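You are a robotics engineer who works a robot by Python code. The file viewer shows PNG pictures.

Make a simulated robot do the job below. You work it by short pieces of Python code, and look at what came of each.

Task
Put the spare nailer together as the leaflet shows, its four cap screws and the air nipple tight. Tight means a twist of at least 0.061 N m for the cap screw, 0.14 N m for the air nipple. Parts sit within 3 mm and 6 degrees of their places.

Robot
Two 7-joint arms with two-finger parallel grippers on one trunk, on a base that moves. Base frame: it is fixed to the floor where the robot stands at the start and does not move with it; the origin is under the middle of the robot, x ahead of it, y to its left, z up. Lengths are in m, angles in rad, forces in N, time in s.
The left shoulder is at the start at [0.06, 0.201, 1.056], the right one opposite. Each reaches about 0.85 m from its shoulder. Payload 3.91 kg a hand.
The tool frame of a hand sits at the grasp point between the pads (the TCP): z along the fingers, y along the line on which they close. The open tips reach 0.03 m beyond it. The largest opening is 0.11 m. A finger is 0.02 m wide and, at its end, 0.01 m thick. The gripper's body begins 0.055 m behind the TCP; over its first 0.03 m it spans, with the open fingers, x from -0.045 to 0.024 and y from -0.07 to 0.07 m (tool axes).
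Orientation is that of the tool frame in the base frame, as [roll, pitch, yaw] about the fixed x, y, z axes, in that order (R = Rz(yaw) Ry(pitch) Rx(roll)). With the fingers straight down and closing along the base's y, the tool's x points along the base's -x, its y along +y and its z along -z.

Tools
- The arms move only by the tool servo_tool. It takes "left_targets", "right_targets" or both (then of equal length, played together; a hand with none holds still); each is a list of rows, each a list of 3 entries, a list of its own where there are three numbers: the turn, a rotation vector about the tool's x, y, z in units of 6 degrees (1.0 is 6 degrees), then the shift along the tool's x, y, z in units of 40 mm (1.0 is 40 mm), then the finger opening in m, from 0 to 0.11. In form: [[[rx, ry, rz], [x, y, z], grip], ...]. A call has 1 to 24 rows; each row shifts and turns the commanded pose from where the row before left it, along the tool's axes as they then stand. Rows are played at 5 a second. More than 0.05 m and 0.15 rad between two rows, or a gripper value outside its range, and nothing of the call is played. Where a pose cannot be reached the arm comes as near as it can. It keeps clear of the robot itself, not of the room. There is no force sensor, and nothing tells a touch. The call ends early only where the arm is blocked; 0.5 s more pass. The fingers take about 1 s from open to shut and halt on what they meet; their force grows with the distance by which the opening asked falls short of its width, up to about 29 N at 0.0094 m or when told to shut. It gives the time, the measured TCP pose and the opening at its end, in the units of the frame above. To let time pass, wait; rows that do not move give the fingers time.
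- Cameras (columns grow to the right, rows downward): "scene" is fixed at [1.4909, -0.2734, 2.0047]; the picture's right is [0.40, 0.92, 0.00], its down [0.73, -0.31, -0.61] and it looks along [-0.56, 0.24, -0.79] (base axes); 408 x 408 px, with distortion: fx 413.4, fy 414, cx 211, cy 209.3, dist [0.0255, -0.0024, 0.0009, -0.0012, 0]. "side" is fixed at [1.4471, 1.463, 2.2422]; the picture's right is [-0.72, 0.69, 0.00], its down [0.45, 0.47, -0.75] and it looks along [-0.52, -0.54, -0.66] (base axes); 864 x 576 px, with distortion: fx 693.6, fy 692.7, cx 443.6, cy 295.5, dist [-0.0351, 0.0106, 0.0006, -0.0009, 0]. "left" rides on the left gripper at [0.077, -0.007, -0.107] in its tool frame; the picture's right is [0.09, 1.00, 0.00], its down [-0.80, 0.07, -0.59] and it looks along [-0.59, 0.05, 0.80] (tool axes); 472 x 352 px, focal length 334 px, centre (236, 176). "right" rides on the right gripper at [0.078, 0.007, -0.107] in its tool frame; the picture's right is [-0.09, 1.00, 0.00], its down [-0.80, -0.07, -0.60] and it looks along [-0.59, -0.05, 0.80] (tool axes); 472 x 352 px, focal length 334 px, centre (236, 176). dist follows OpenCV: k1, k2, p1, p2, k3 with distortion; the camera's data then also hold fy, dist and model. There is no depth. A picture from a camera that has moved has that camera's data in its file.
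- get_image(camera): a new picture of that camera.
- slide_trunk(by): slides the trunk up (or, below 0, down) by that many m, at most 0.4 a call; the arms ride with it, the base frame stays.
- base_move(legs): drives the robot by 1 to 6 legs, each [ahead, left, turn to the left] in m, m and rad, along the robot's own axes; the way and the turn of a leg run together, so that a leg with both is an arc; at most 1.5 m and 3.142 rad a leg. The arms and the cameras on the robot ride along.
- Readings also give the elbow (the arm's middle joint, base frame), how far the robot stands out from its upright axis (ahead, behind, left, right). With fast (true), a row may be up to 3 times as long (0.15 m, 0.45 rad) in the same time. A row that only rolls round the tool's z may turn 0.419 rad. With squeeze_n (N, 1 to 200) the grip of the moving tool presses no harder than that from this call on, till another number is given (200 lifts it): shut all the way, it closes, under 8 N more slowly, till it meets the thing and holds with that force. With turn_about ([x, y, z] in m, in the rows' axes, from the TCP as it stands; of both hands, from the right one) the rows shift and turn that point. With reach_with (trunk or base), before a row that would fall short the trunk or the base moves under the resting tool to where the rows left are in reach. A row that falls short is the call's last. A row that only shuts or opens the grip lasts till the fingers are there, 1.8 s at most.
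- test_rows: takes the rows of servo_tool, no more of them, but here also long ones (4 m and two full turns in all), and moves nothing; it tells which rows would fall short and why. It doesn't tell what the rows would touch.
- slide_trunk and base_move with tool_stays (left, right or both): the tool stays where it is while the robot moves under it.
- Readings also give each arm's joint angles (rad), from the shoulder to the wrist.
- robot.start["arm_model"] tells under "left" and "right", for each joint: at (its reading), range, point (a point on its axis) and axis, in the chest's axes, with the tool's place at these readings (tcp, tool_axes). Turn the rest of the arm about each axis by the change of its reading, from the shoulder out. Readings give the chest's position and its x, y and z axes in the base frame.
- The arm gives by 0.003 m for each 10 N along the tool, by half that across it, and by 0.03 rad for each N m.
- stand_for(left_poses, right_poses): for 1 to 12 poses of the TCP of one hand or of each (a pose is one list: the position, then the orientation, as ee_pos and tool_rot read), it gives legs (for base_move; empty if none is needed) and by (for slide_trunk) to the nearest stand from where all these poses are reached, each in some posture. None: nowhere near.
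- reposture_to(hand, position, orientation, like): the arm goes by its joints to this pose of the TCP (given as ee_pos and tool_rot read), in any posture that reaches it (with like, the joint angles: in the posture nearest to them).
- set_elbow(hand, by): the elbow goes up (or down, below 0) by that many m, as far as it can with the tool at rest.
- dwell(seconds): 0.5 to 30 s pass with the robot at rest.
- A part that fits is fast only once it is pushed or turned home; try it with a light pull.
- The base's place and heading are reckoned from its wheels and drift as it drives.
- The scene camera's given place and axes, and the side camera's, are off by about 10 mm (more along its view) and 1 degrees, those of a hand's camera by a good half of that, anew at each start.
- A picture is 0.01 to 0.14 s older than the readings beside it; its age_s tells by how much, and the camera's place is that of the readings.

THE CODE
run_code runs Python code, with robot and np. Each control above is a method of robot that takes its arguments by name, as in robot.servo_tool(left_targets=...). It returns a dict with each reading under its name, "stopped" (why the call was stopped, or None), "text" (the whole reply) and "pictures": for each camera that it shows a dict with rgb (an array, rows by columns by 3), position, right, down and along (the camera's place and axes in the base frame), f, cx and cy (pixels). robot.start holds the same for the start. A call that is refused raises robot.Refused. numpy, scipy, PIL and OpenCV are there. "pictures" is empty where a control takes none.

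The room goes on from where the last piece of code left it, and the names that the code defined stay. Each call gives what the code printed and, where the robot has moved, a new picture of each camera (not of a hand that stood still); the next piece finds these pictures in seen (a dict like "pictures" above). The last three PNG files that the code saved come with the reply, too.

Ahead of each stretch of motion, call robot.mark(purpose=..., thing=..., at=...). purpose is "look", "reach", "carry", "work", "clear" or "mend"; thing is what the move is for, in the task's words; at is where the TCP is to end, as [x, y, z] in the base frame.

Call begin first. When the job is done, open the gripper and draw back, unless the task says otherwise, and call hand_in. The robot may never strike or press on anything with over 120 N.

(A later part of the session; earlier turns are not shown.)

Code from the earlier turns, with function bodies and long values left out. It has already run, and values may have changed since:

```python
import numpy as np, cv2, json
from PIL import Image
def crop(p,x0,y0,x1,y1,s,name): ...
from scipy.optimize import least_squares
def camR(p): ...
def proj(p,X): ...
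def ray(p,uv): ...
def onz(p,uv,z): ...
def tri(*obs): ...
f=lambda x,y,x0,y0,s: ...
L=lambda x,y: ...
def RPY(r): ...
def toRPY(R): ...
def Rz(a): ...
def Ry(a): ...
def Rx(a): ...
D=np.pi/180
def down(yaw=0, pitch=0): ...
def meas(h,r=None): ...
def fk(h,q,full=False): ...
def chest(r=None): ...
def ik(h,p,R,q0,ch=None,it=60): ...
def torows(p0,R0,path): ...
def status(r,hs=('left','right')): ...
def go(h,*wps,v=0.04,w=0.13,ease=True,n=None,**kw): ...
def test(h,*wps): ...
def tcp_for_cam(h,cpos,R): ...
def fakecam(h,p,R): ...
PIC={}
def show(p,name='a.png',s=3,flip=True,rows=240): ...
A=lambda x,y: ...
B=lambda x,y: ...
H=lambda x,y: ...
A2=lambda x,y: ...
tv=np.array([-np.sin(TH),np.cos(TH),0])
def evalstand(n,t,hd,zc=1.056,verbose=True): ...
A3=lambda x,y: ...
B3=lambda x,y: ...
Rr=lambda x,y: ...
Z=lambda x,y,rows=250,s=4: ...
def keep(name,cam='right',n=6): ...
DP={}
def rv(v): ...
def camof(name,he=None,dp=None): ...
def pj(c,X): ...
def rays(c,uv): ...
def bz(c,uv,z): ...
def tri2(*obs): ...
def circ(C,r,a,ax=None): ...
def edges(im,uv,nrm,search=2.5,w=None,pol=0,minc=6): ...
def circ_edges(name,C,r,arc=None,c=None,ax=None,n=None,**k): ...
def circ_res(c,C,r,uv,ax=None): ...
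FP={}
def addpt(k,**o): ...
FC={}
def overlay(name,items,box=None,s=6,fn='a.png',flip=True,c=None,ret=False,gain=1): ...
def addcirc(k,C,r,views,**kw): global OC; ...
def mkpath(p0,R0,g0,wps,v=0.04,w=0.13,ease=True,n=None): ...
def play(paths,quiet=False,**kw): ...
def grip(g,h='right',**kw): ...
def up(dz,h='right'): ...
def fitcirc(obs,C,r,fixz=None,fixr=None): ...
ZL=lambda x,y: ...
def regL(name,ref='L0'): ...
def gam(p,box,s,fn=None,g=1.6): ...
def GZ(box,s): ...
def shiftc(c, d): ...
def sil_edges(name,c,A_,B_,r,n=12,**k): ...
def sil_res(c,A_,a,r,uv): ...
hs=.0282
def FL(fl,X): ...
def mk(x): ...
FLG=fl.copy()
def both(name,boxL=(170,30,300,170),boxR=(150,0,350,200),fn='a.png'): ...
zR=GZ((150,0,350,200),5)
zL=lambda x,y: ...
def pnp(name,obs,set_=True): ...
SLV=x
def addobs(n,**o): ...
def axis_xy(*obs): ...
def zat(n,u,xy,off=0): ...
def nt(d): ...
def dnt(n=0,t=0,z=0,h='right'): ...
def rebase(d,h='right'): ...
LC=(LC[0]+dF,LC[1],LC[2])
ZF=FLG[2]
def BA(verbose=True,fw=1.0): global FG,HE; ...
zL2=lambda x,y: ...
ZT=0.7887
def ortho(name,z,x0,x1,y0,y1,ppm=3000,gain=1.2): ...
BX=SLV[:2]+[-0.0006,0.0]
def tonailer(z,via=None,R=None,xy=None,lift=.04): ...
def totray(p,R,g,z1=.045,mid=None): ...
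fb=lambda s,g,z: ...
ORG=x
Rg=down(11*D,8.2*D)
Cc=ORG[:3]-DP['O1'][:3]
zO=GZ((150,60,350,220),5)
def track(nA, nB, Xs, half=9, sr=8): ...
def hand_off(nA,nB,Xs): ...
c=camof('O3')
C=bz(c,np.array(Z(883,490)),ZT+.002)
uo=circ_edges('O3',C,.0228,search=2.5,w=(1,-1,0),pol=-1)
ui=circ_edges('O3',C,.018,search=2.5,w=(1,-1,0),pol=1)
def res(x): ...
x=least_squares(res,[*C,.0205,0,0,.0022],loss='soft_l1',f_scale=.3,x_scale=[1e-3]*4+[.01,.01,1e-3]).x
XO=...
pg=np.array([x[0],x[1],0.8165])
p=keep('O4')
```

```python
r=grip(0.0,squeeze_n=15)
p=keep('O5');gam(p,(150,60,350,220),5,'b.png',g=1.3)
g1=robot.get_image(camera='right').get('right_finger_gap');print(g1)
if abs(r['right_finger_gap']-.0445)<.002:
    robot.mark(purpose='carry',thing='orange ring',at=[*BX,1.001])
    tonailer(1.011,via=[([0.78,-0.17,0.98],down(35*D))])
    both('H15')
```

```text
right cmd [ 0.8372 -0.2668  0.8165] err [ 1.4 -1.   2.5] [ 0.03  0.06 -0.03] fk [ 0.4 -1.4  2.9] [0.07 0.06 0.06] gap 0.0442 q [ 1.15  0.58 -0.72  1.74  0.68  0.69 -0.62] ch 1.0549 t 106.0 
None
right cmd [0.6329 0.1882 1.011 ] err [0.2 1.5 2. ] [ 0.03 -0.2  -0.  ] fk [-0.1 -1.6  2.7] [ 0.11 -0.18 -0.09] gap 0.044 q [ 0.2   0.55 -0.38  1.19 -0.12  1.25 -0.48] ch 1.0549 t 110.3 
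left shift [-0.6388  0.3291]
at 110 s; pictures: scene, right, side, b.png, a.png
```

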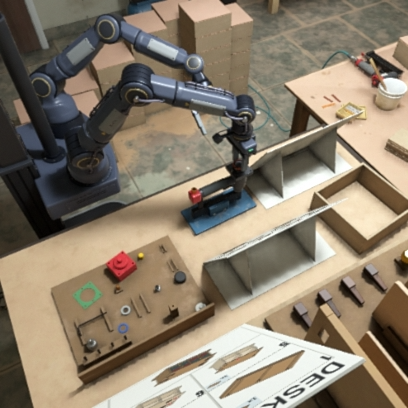

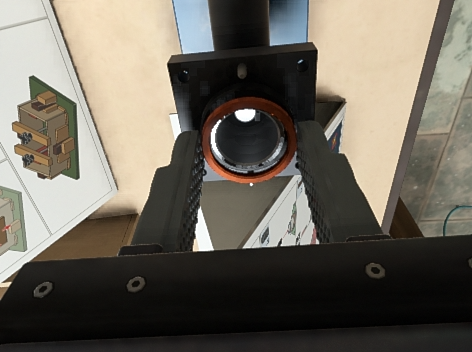

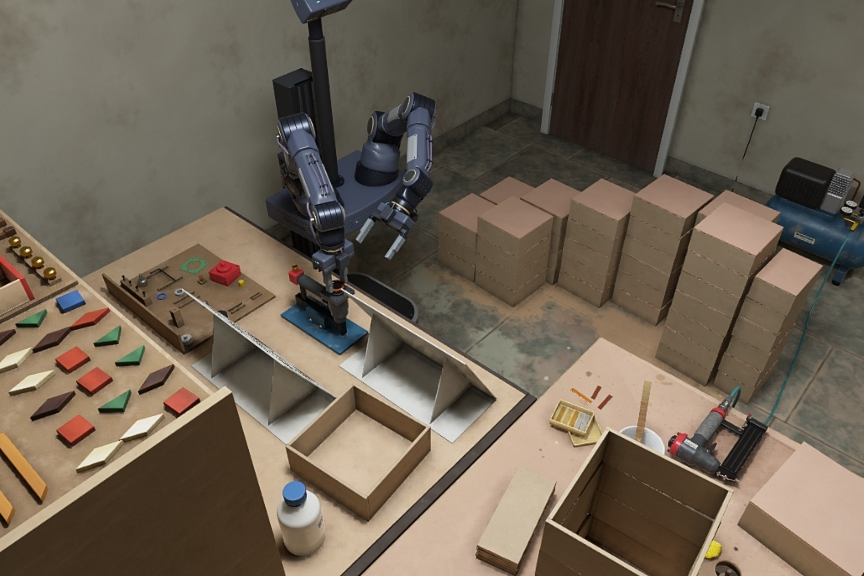

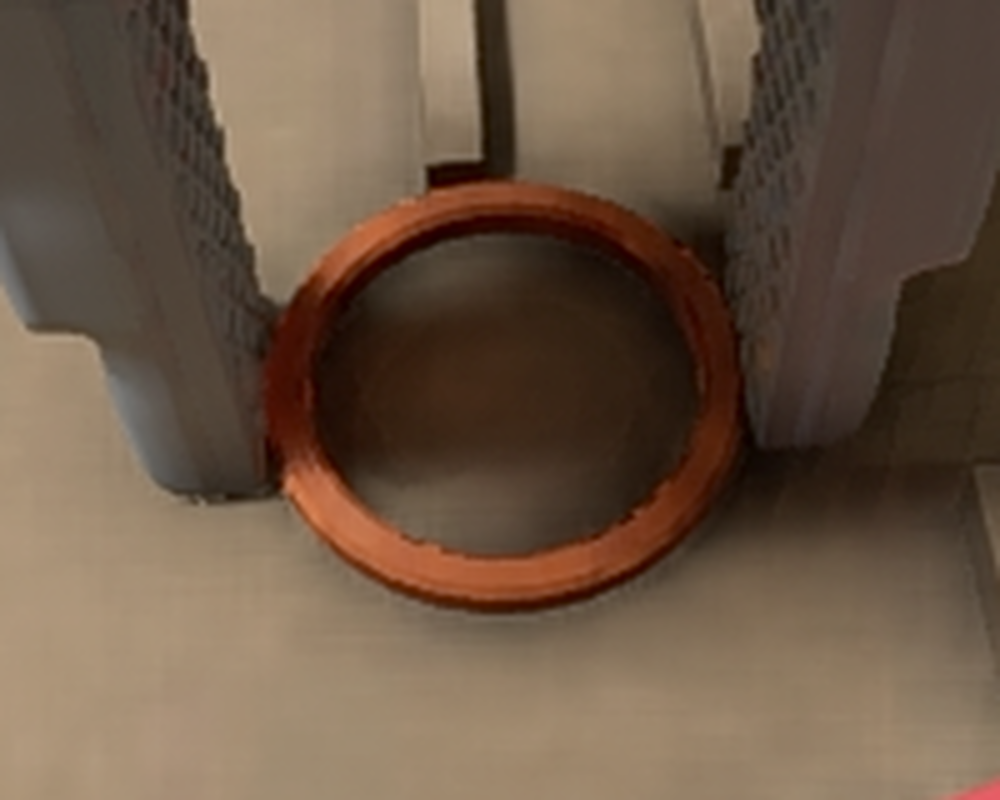

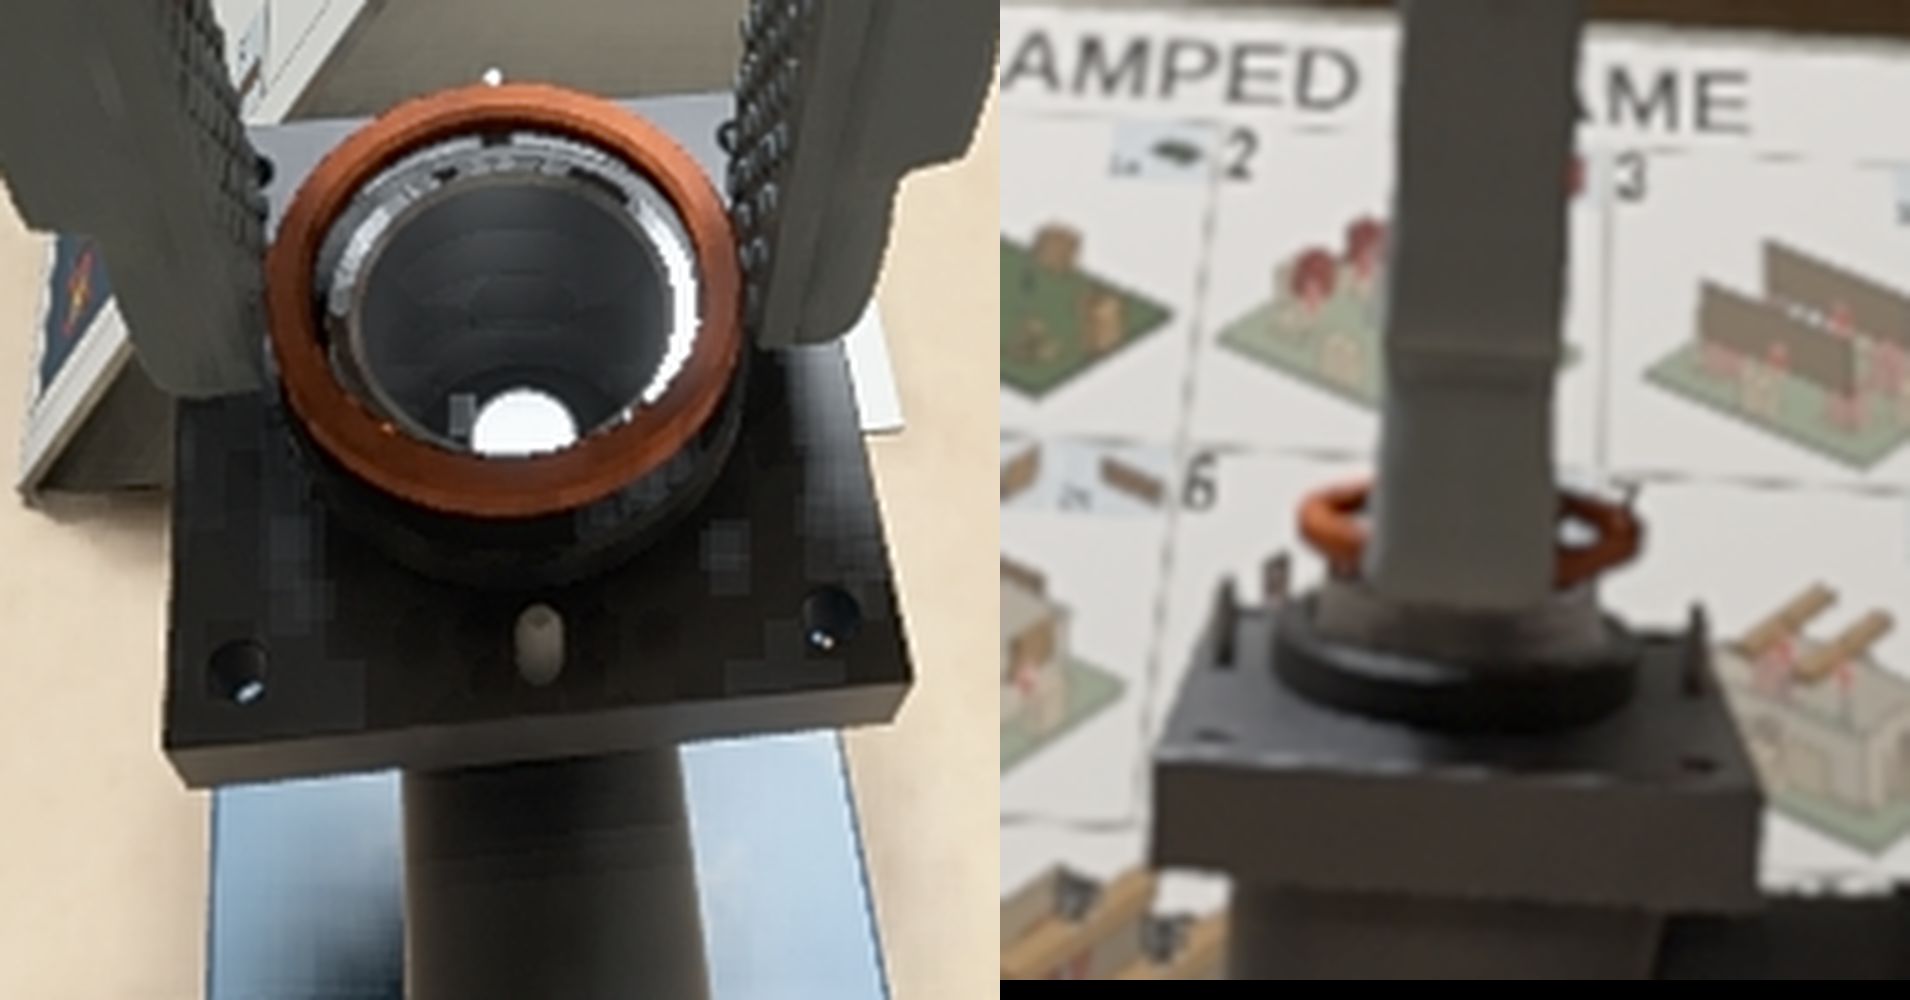

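```python
print('ring',nt(axis_xy(('H15',zR(267,300),zR(741,290)),('LH15',zL(1298,518),zL(1644,537)))-axis_xy(('H15',zR(329,325),zR(698,312)),('LH15',zL(1322,590),zL(1597,603)))))
p0=dnt(.7,1.0,0)
go('right',(p0+[0,0,-.001],None),(p0+[0,0,-.010],None),v=[.0015,.003])
both('H16')
```

```text
ring [-0.71 -0.88]
right cmd [0.6335 0.1893 1.001 ] err [-1.2  0.   2.6] [ 0.01 -0.09 -0.17] fk [ 0.7 -1.7  4.2] [ 0.25 -0.2  -0.06] gap 0.044 q [ 0.2   0.56 -0.38  1.2  -0.11  1.23 -0.49] ch 1.0550 t 111.9 
left shift [-0.4757  0.284 ]
at 112 s; pictures: scene, right, side, a.png
```

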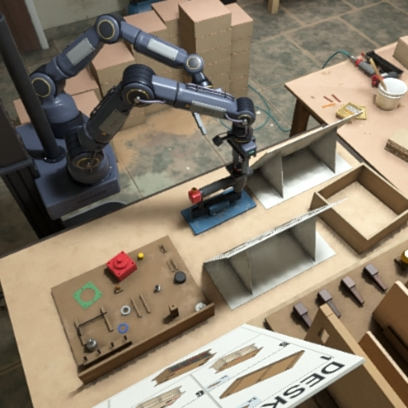

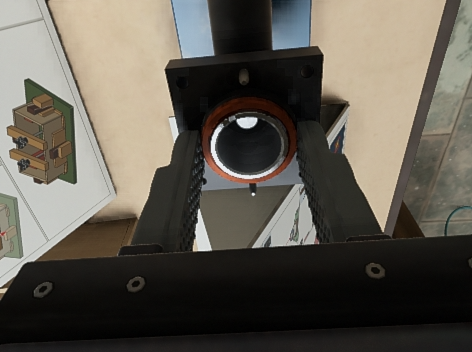

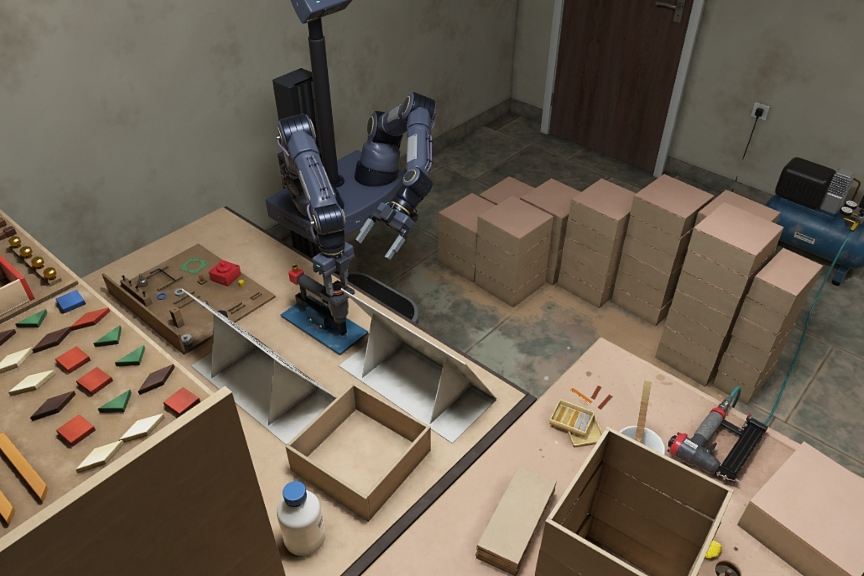

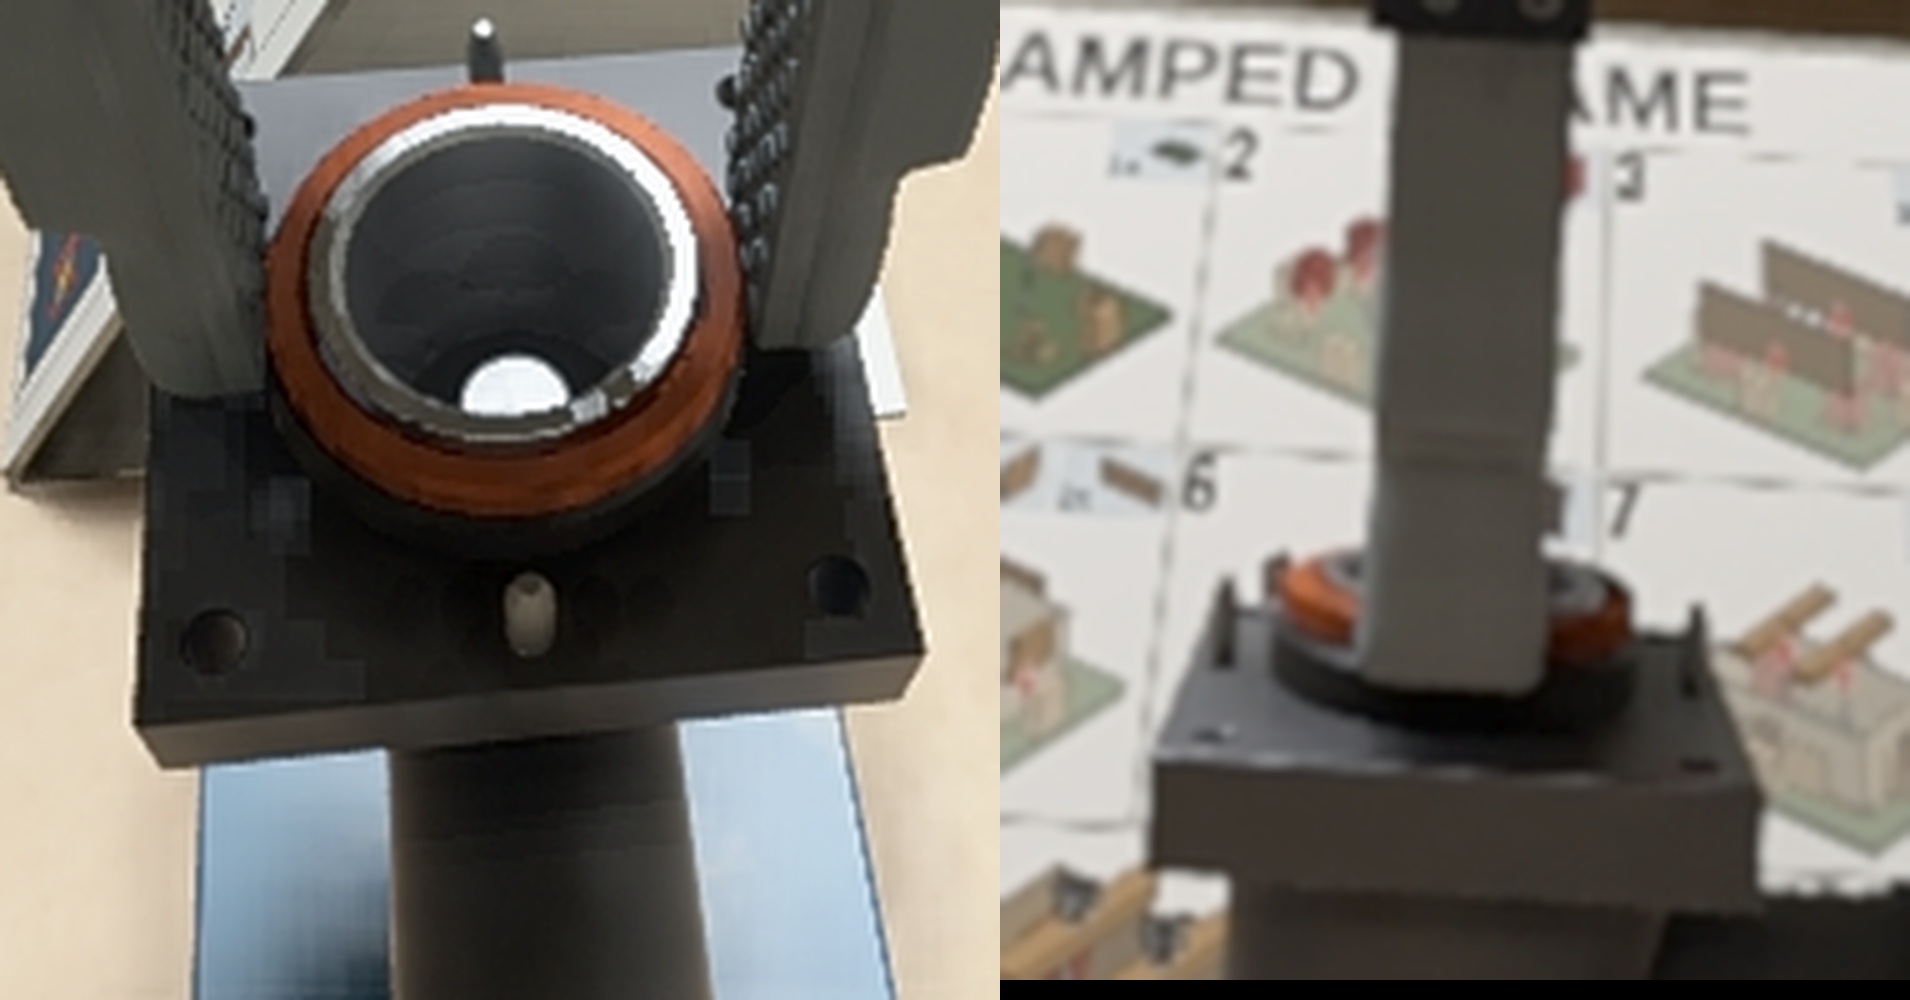

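```python
robot.mark(purpose='clear',thing='orange ring',at=dnt(0,0,45).tolist())
grip(0.053,quiet=True)
pgk=FC['gas_i'][:2];yg=np.arctan2(*(FP['g2']-FP['g5'])[[1,0]]);print(pgk,yg/D)
robot.mark(purpose='reach',thing='green gasket',at=[*pgk,0.817])
totray([*pgk,0.838],down(yg),0.081)
p=keep('G1');show(p,'a.png',4,rows=250)
b=keep('LG1','left',8);b['lc']=shiftc(LC,regL('LG1')[0]);gam(b,(180,35,290,110),9,'b.png')
```

```text
[ 0.7948 -0.4194] 21.701809155433697
right cmd [ 0.7948 -0.4194  0.838 ] err [ 0.5 -1.   0.2] [ 0.1   0.16 -0.07] fk [-0.9 -0.5 -0.7] [ 0.24  0.18 -0.06] gap 0.0811 q [-0.36 -0.64 -2.17  1.81 -0.62  0.68 -0.24] ch 1.0555 t 118.7
at 119 s; pictures: scene, right, side, a.png, b.png
```

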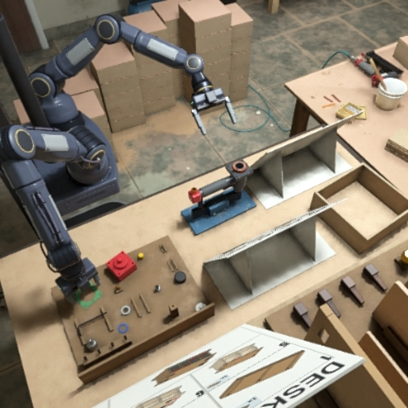

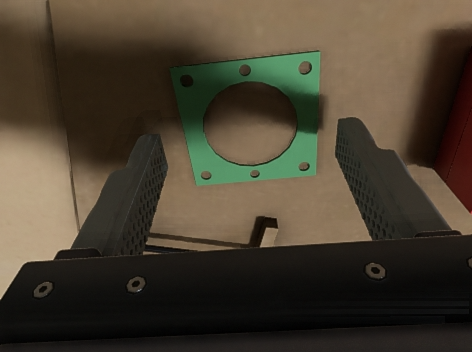

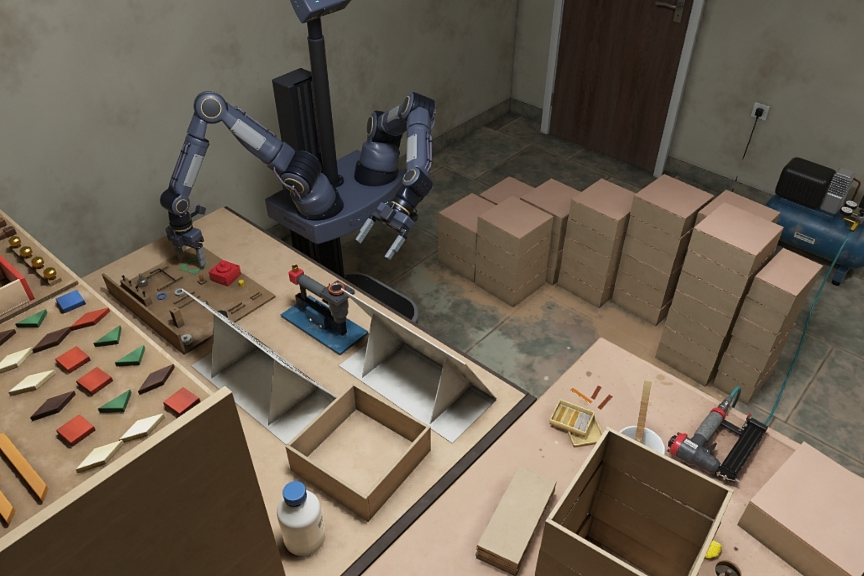

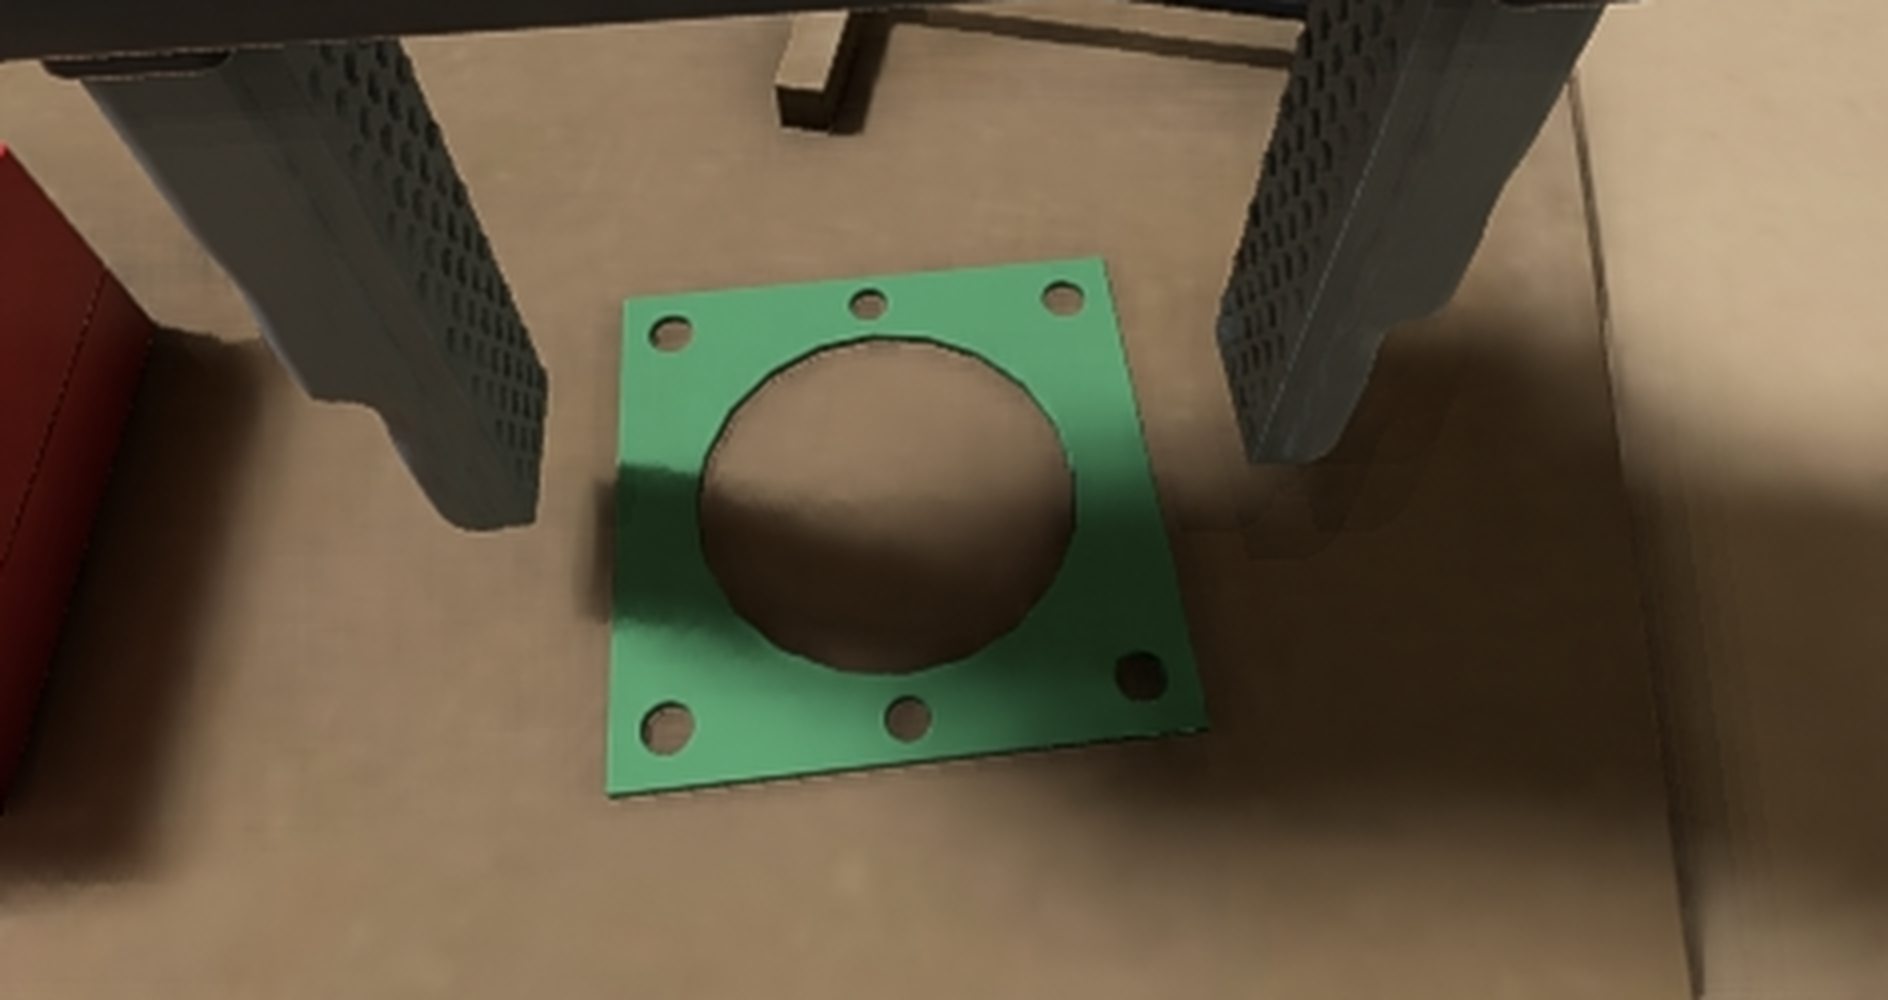

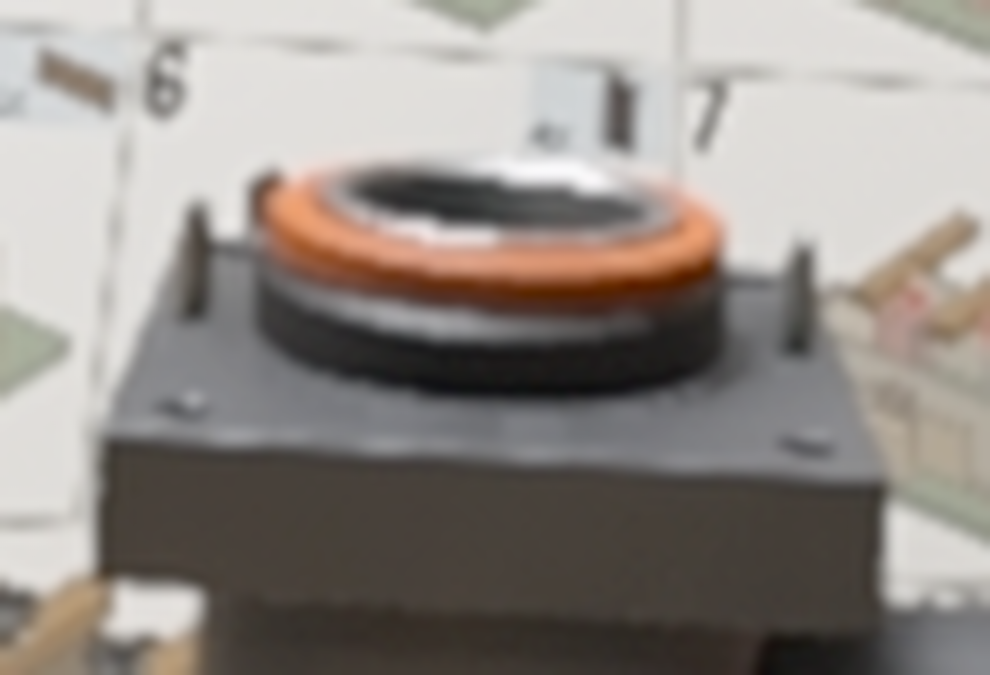

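```python
ims=[overlay('LG1',[('c',[*SLV[:2],ZF+.007],.0234,(0,255,0)),('c',[*SLV[:2],ZF+.0134],.018,(0,255,255)),('c',[*SLV[:2],ZF],.0234,(0,255,0)),('c',[*SLV[:2],ZF+.009],.0225,(0,0,255))],box=(200,55,270,100),s=13,ret=True,gain=1.5),
overlay('LO1',[('c',[*SLV[:2],ZF+.007],.0234,(0,255,0)),('c',[*SLV[:2],ZF+.0134],.018,(0,255,255)),('c',[*SLV[:2],ZF],.0234,(0,255,0))],box=(200,55,270,100),s=13,ret=True,gain=1.5)]
Image.fromarray(np.hstack(ims)).save('a.png')
A_=gam(PIC['near2'],(120,155,370,215),7,g=1.2);B_=gam(PIC['near1'],(65,75,445,135),5,g=1.2)
Image.fromarray(np.vstack([np.pad(A_,((0,0),(0,150),(0,0))),B_])).save('b.png')
gam(PIC['near2'],(305,160,365,215),18,'c.png',g=1.1)
```

```text
at 119 s; pictures: a.png, b.png, c.png
```

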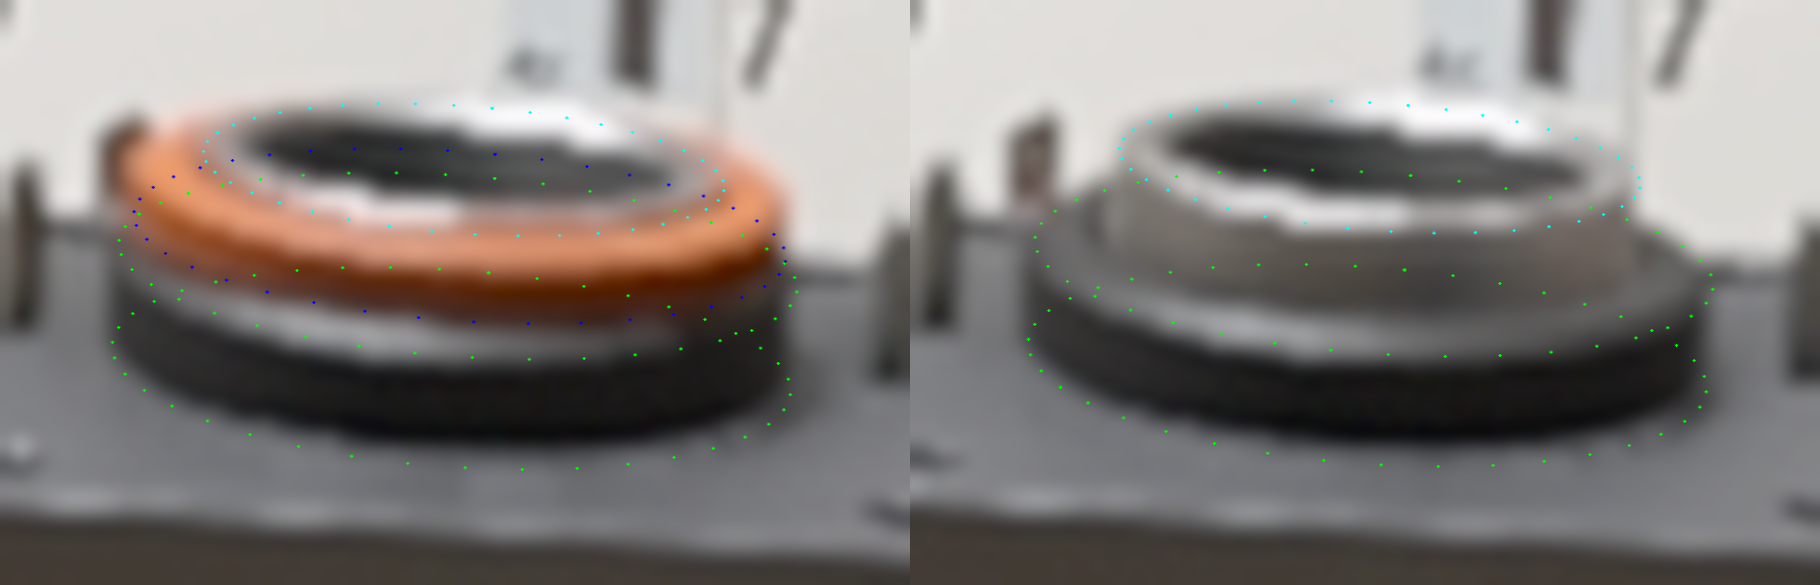

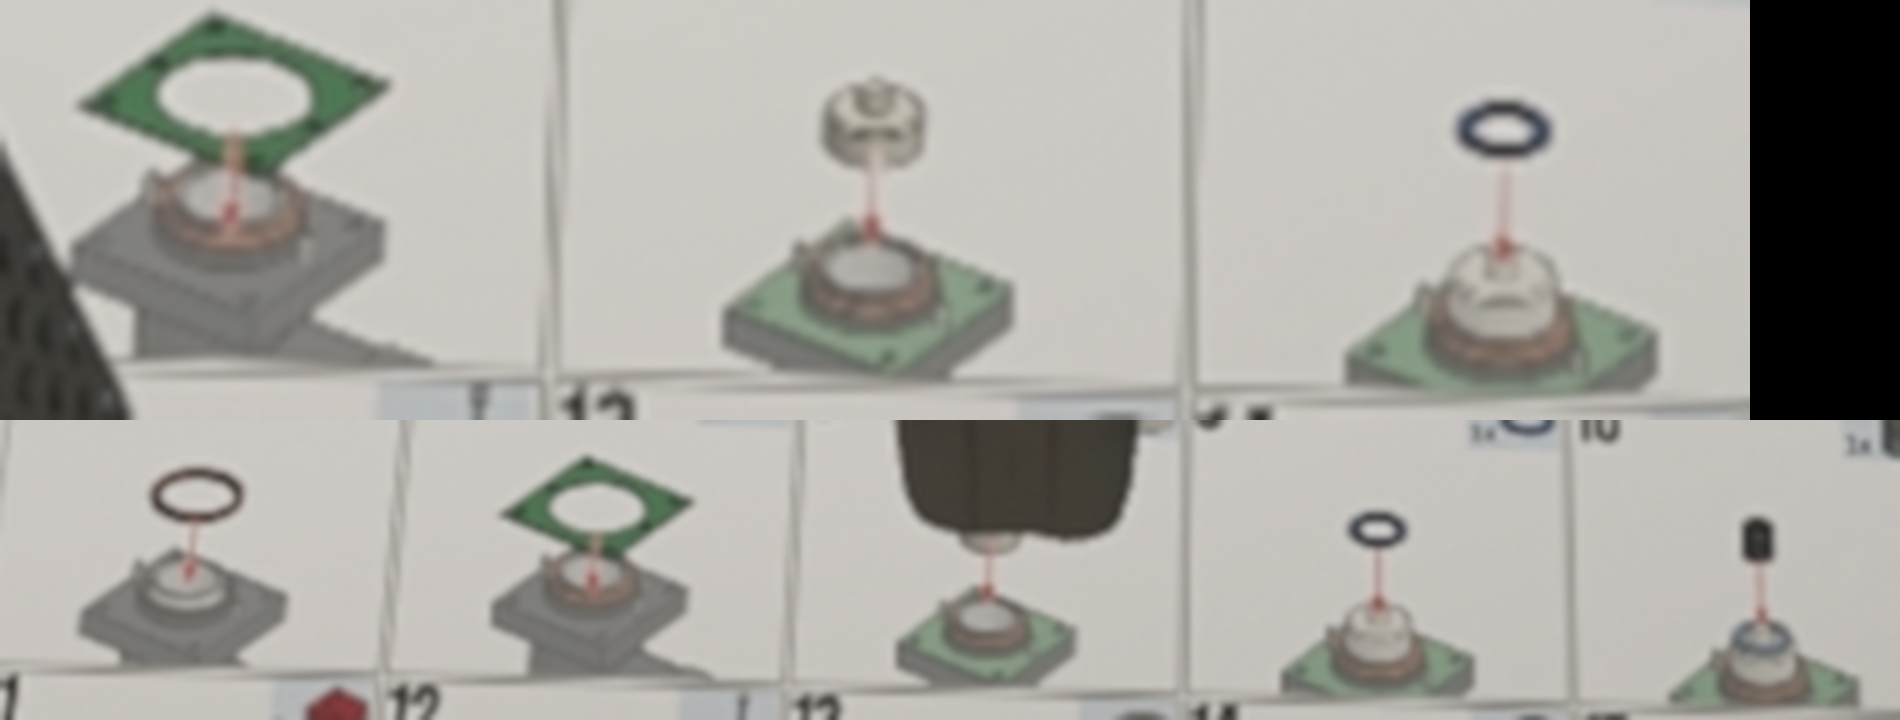

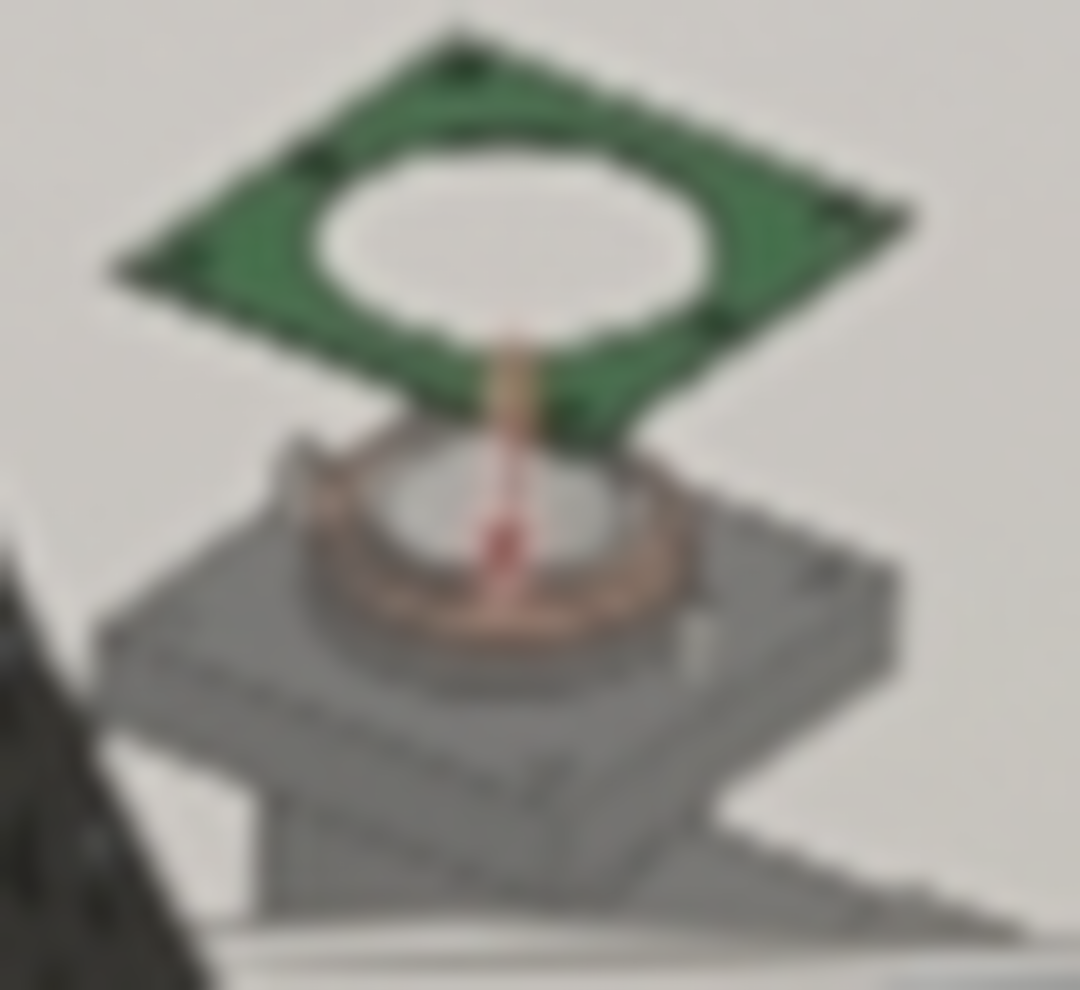

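```python
GH=np.array([(hs,hs,0),(.03,0,0),(hs,-hs,0),(-hs,hs,0),(-.03,0,0),(-hs,-hs,0)])
ug=np.array([Z(*u) for u in((670,333),(868,303),(1062,298),(667,728),(908,719),(1141,675))]);c=camof('G1')
def res(x):
    G_=GH.copy();G_[[0,2,3,5]]*=x[4]
    return (pj(c,G_@Rz(x[3]).T+x[:3])-ug).ravel()
s=least_squares(res,[*pgk,.79,yg,1],x_scale=[1e-3]*3+[.01,.01]);x=s.x;print(x,x[3]/D,x[4]*hs,s.fun.round(2))
s=least_squares(lambda y:res([y[0],y[1],ZT+.0015+.0005,y[2],y[3]]),[*pgk,yg,1]);y=s.x;print(y,y[2]/D)
pg=np.array([y[0],y[1],0.8162]);Rg=down(y[2])
go('right',(pg+[0,0,.007],Rg),(pg,Rg),v=[.008,.003])
p=keep('G2');show(p,'a.png',4,rows=250)
```

```text
[ 0.794  -0.4182  0.7912  0.3949  0.9912] 22.62585846366346 0.027951809058094745 [ 0.07  0.24  0.24 -0.01 -0.08  0.05 -0.21  0.02 -0.22  0.03  0.25 -0.28]
[ 0.7942 -0.4181  0.3949  0.9941] 22.625954521115503
right cmd [ 0.7942 -0.4181  0.8162] err [-0.6 -1.   2.3] [-0.05  0.04 -0.25] fk [-0.3 -0.9  2.7] [-0.05  0.06 -0.25] gap 0.081 q [-0.41 -0.68 -2.22  1.81 -0.66  0.64 -0.21] ch 1.0560 t 120.0
at 120 s; pictures: scene, right, side, a.png
```

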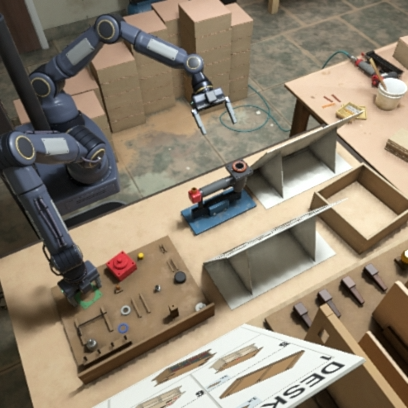

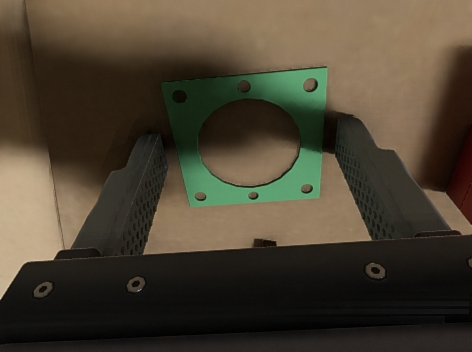

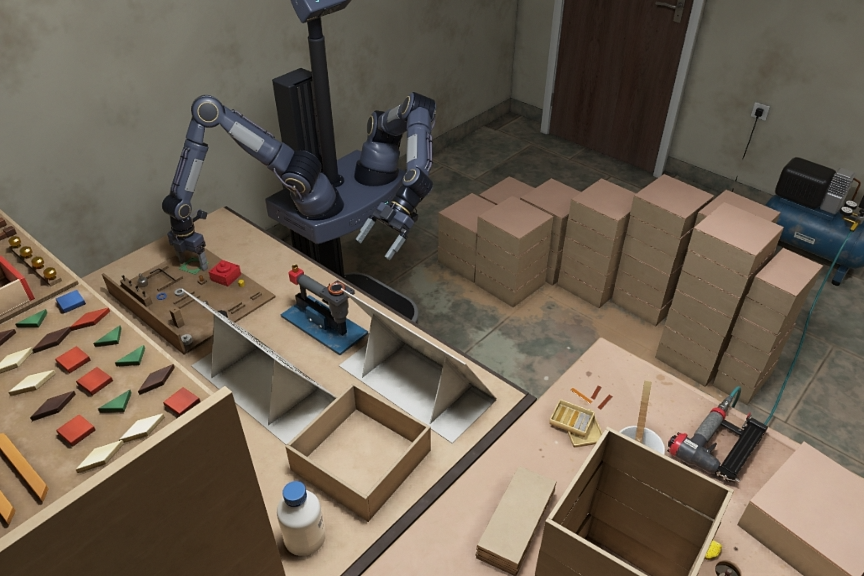

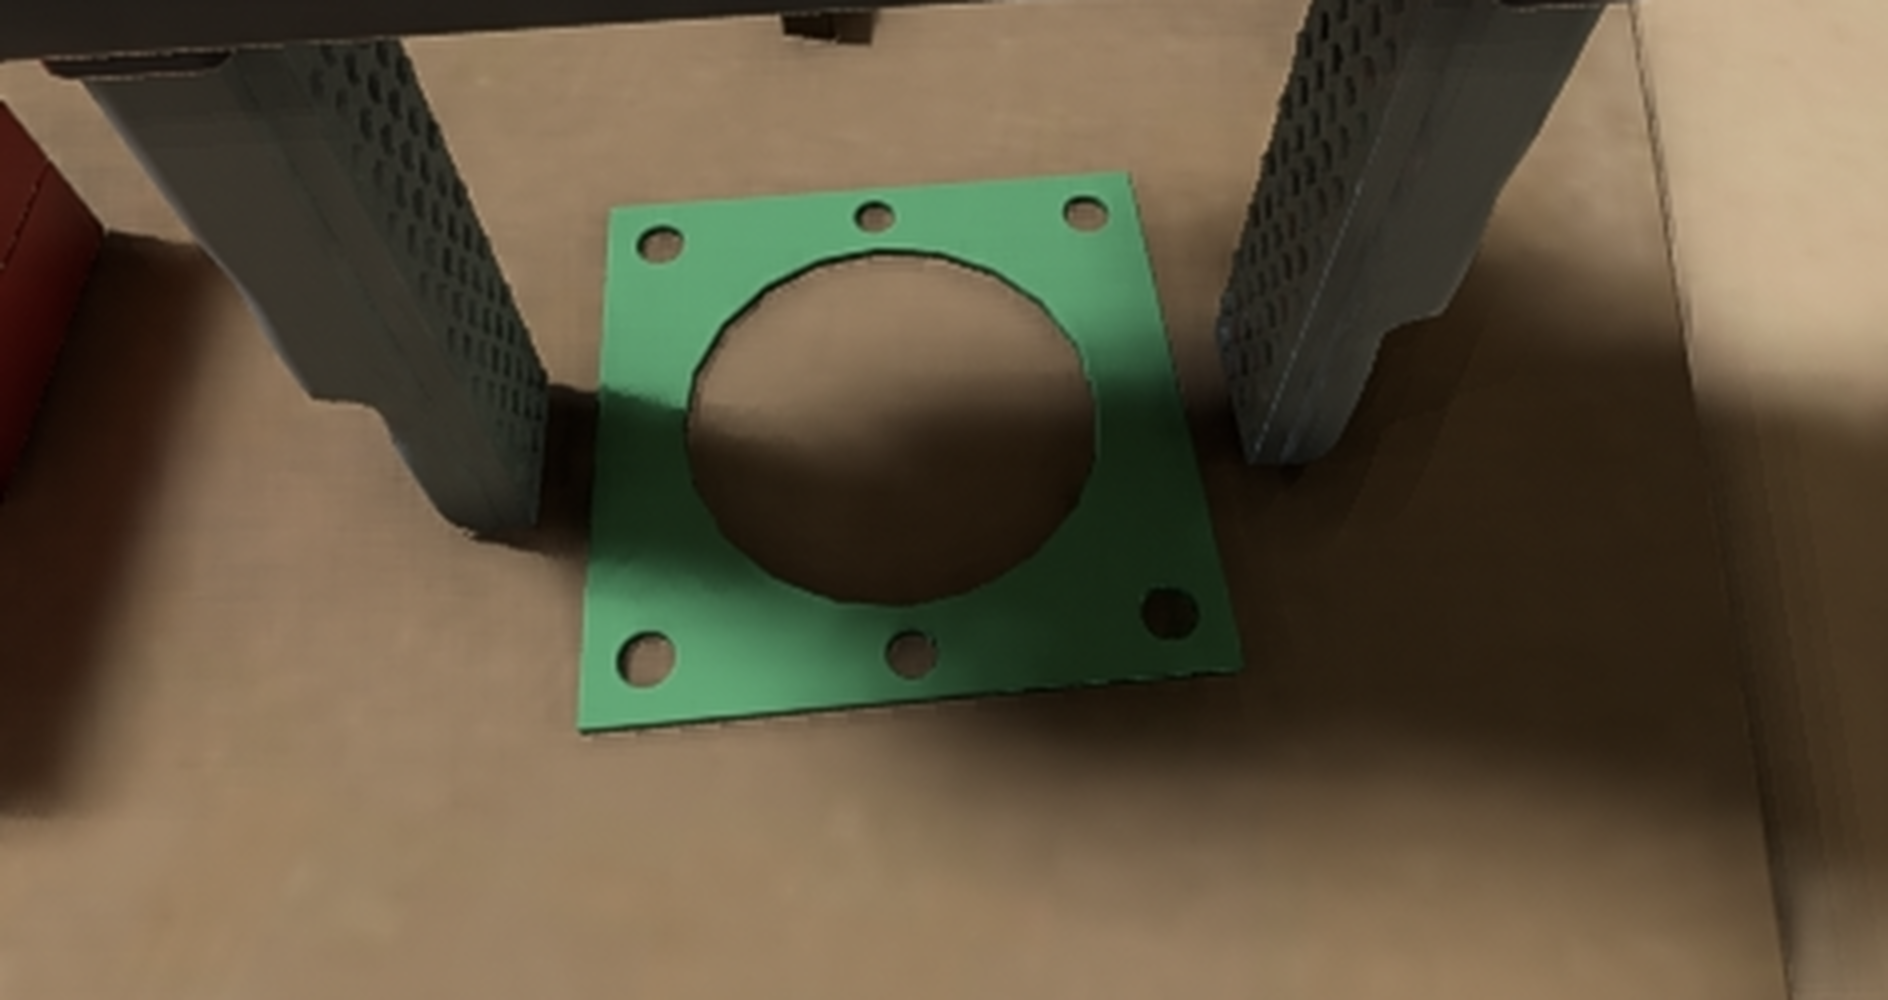

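```python
hs=.028;HOL=[(-hs,hs,0),(hs,hs,0),(-hs,-hs,0),(hs,-hs,0)];TIP=.0305
dF=np.array([0,0,.0013])-.0005*tv;FLG[:3]+=dF;SLV[:3]+=dF;LC=(LC[0]+dF,LC[1],LC[2]);ZF=FLG[2];BX=FLG[:2]+[-.0004,0]
r=grip(0.0,squeeze_n=15)
p=keep('G3');gam(p,(130,40,370,230),5,'b.png',g=1.3)
if abs(r['right_finger_gap']-.069)<.002:
    robot.mark(purpose='carry',thing='green gasket',at=[*BX,0.994])
    tonailer(1.012,via=[([0.77,-0.34,0.94],down(35*D)),([0.73,-0.17,1.02],down(55*D))])
    both('H17',boxR=(140,20,360,220))
```

```text
right cmd [ 0.7942 -0.4181  0.8162] err [0.5 0.1 1.8] [-0.01 -0.07 -0.25] fk [ 0.2 -0.1  2.9] [ 0.02  0.   -0.18] gap 0.0696 q [-0.41 -0.68 -2.21  1.81 -0.66  0.64 -0.21] ch 1.0559 t 121.2 
right cmd [0.6331 0.188  1.012 ] err [0.5 0.9 1.9] [ 0.24 -0.06 -0.29] fk [-0.1 -1.7  2.1] [ 0.28 -0.04 -0.18] gap 0.0695 q [ 0.16  0.56 -0.46  1.19 -0.07  1.25 -0.51] ch 1.0563 t 126.3 
left shift [-0.7074  0.3885]
at 126 s; pictures: scene, right, side, b.png
```

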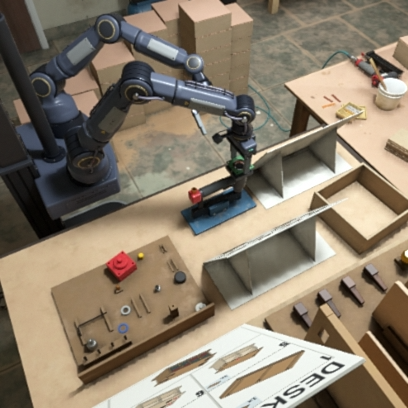

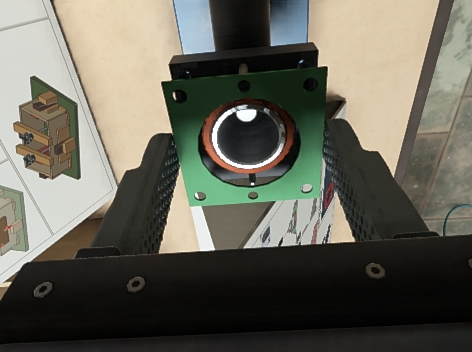

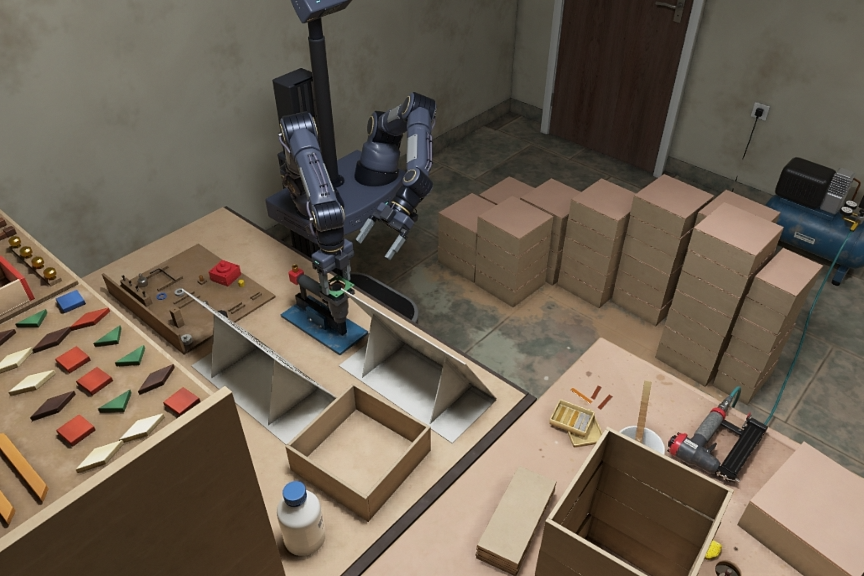

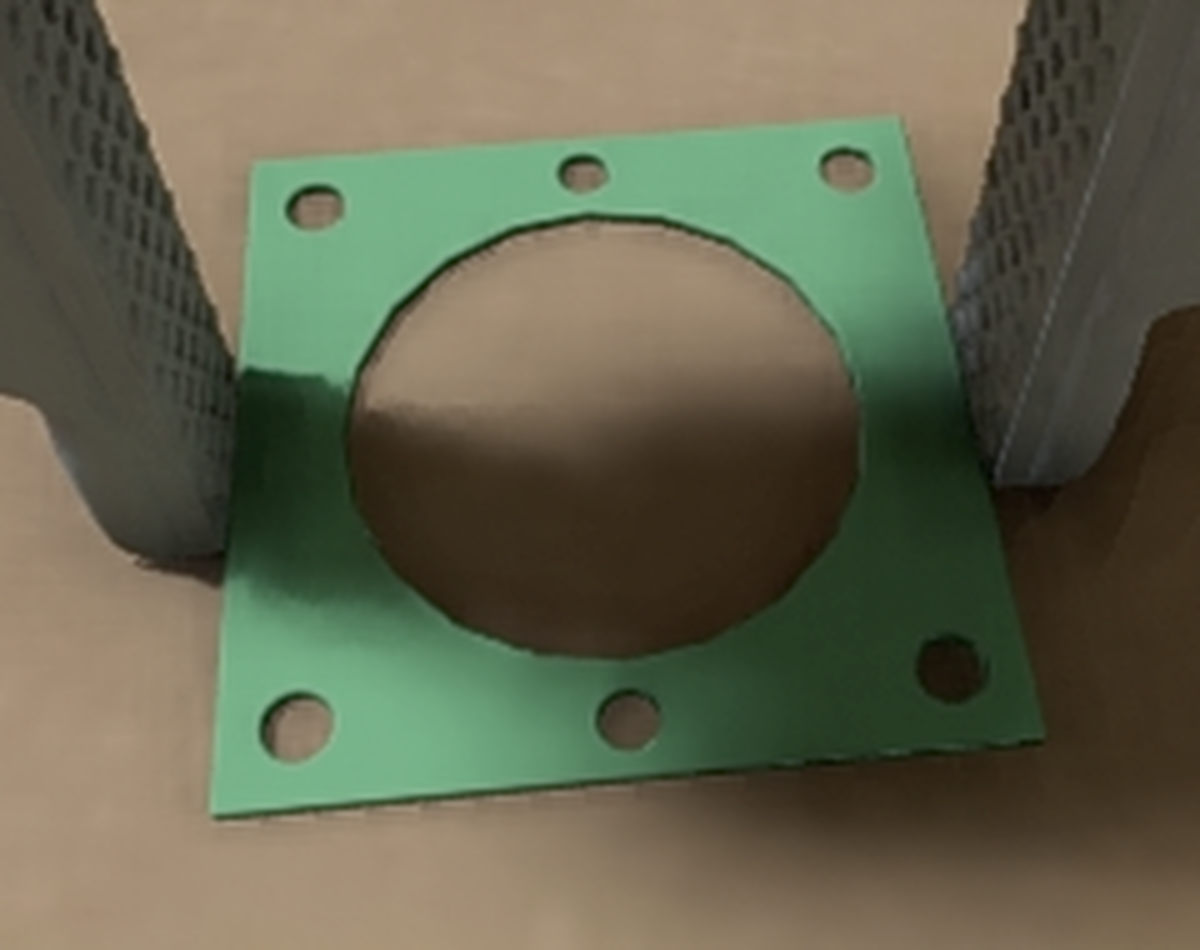

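```python
def reshow(name,boxL=(170,30,300,170),boxR=(150,0,350,200),fn='c.png',sR=5,sL=7):
    A_=gam(PIC[name],boxR,sR,g=1.3);B_=gam(PIC['L'+name],boxL,sL,g=1.4)
    h=max(len(A_),len(B_));pad=lambda m:np.pad(m,((0,h-len(m)),(0,0),(0,0)))
    Image.fromarray(np.hstack([pad(A_),pad(B_)])).save(fn)
reshow('H17',boxR=(150,20,350,220))
```

```text
at 126 s; pictures: c.png
```

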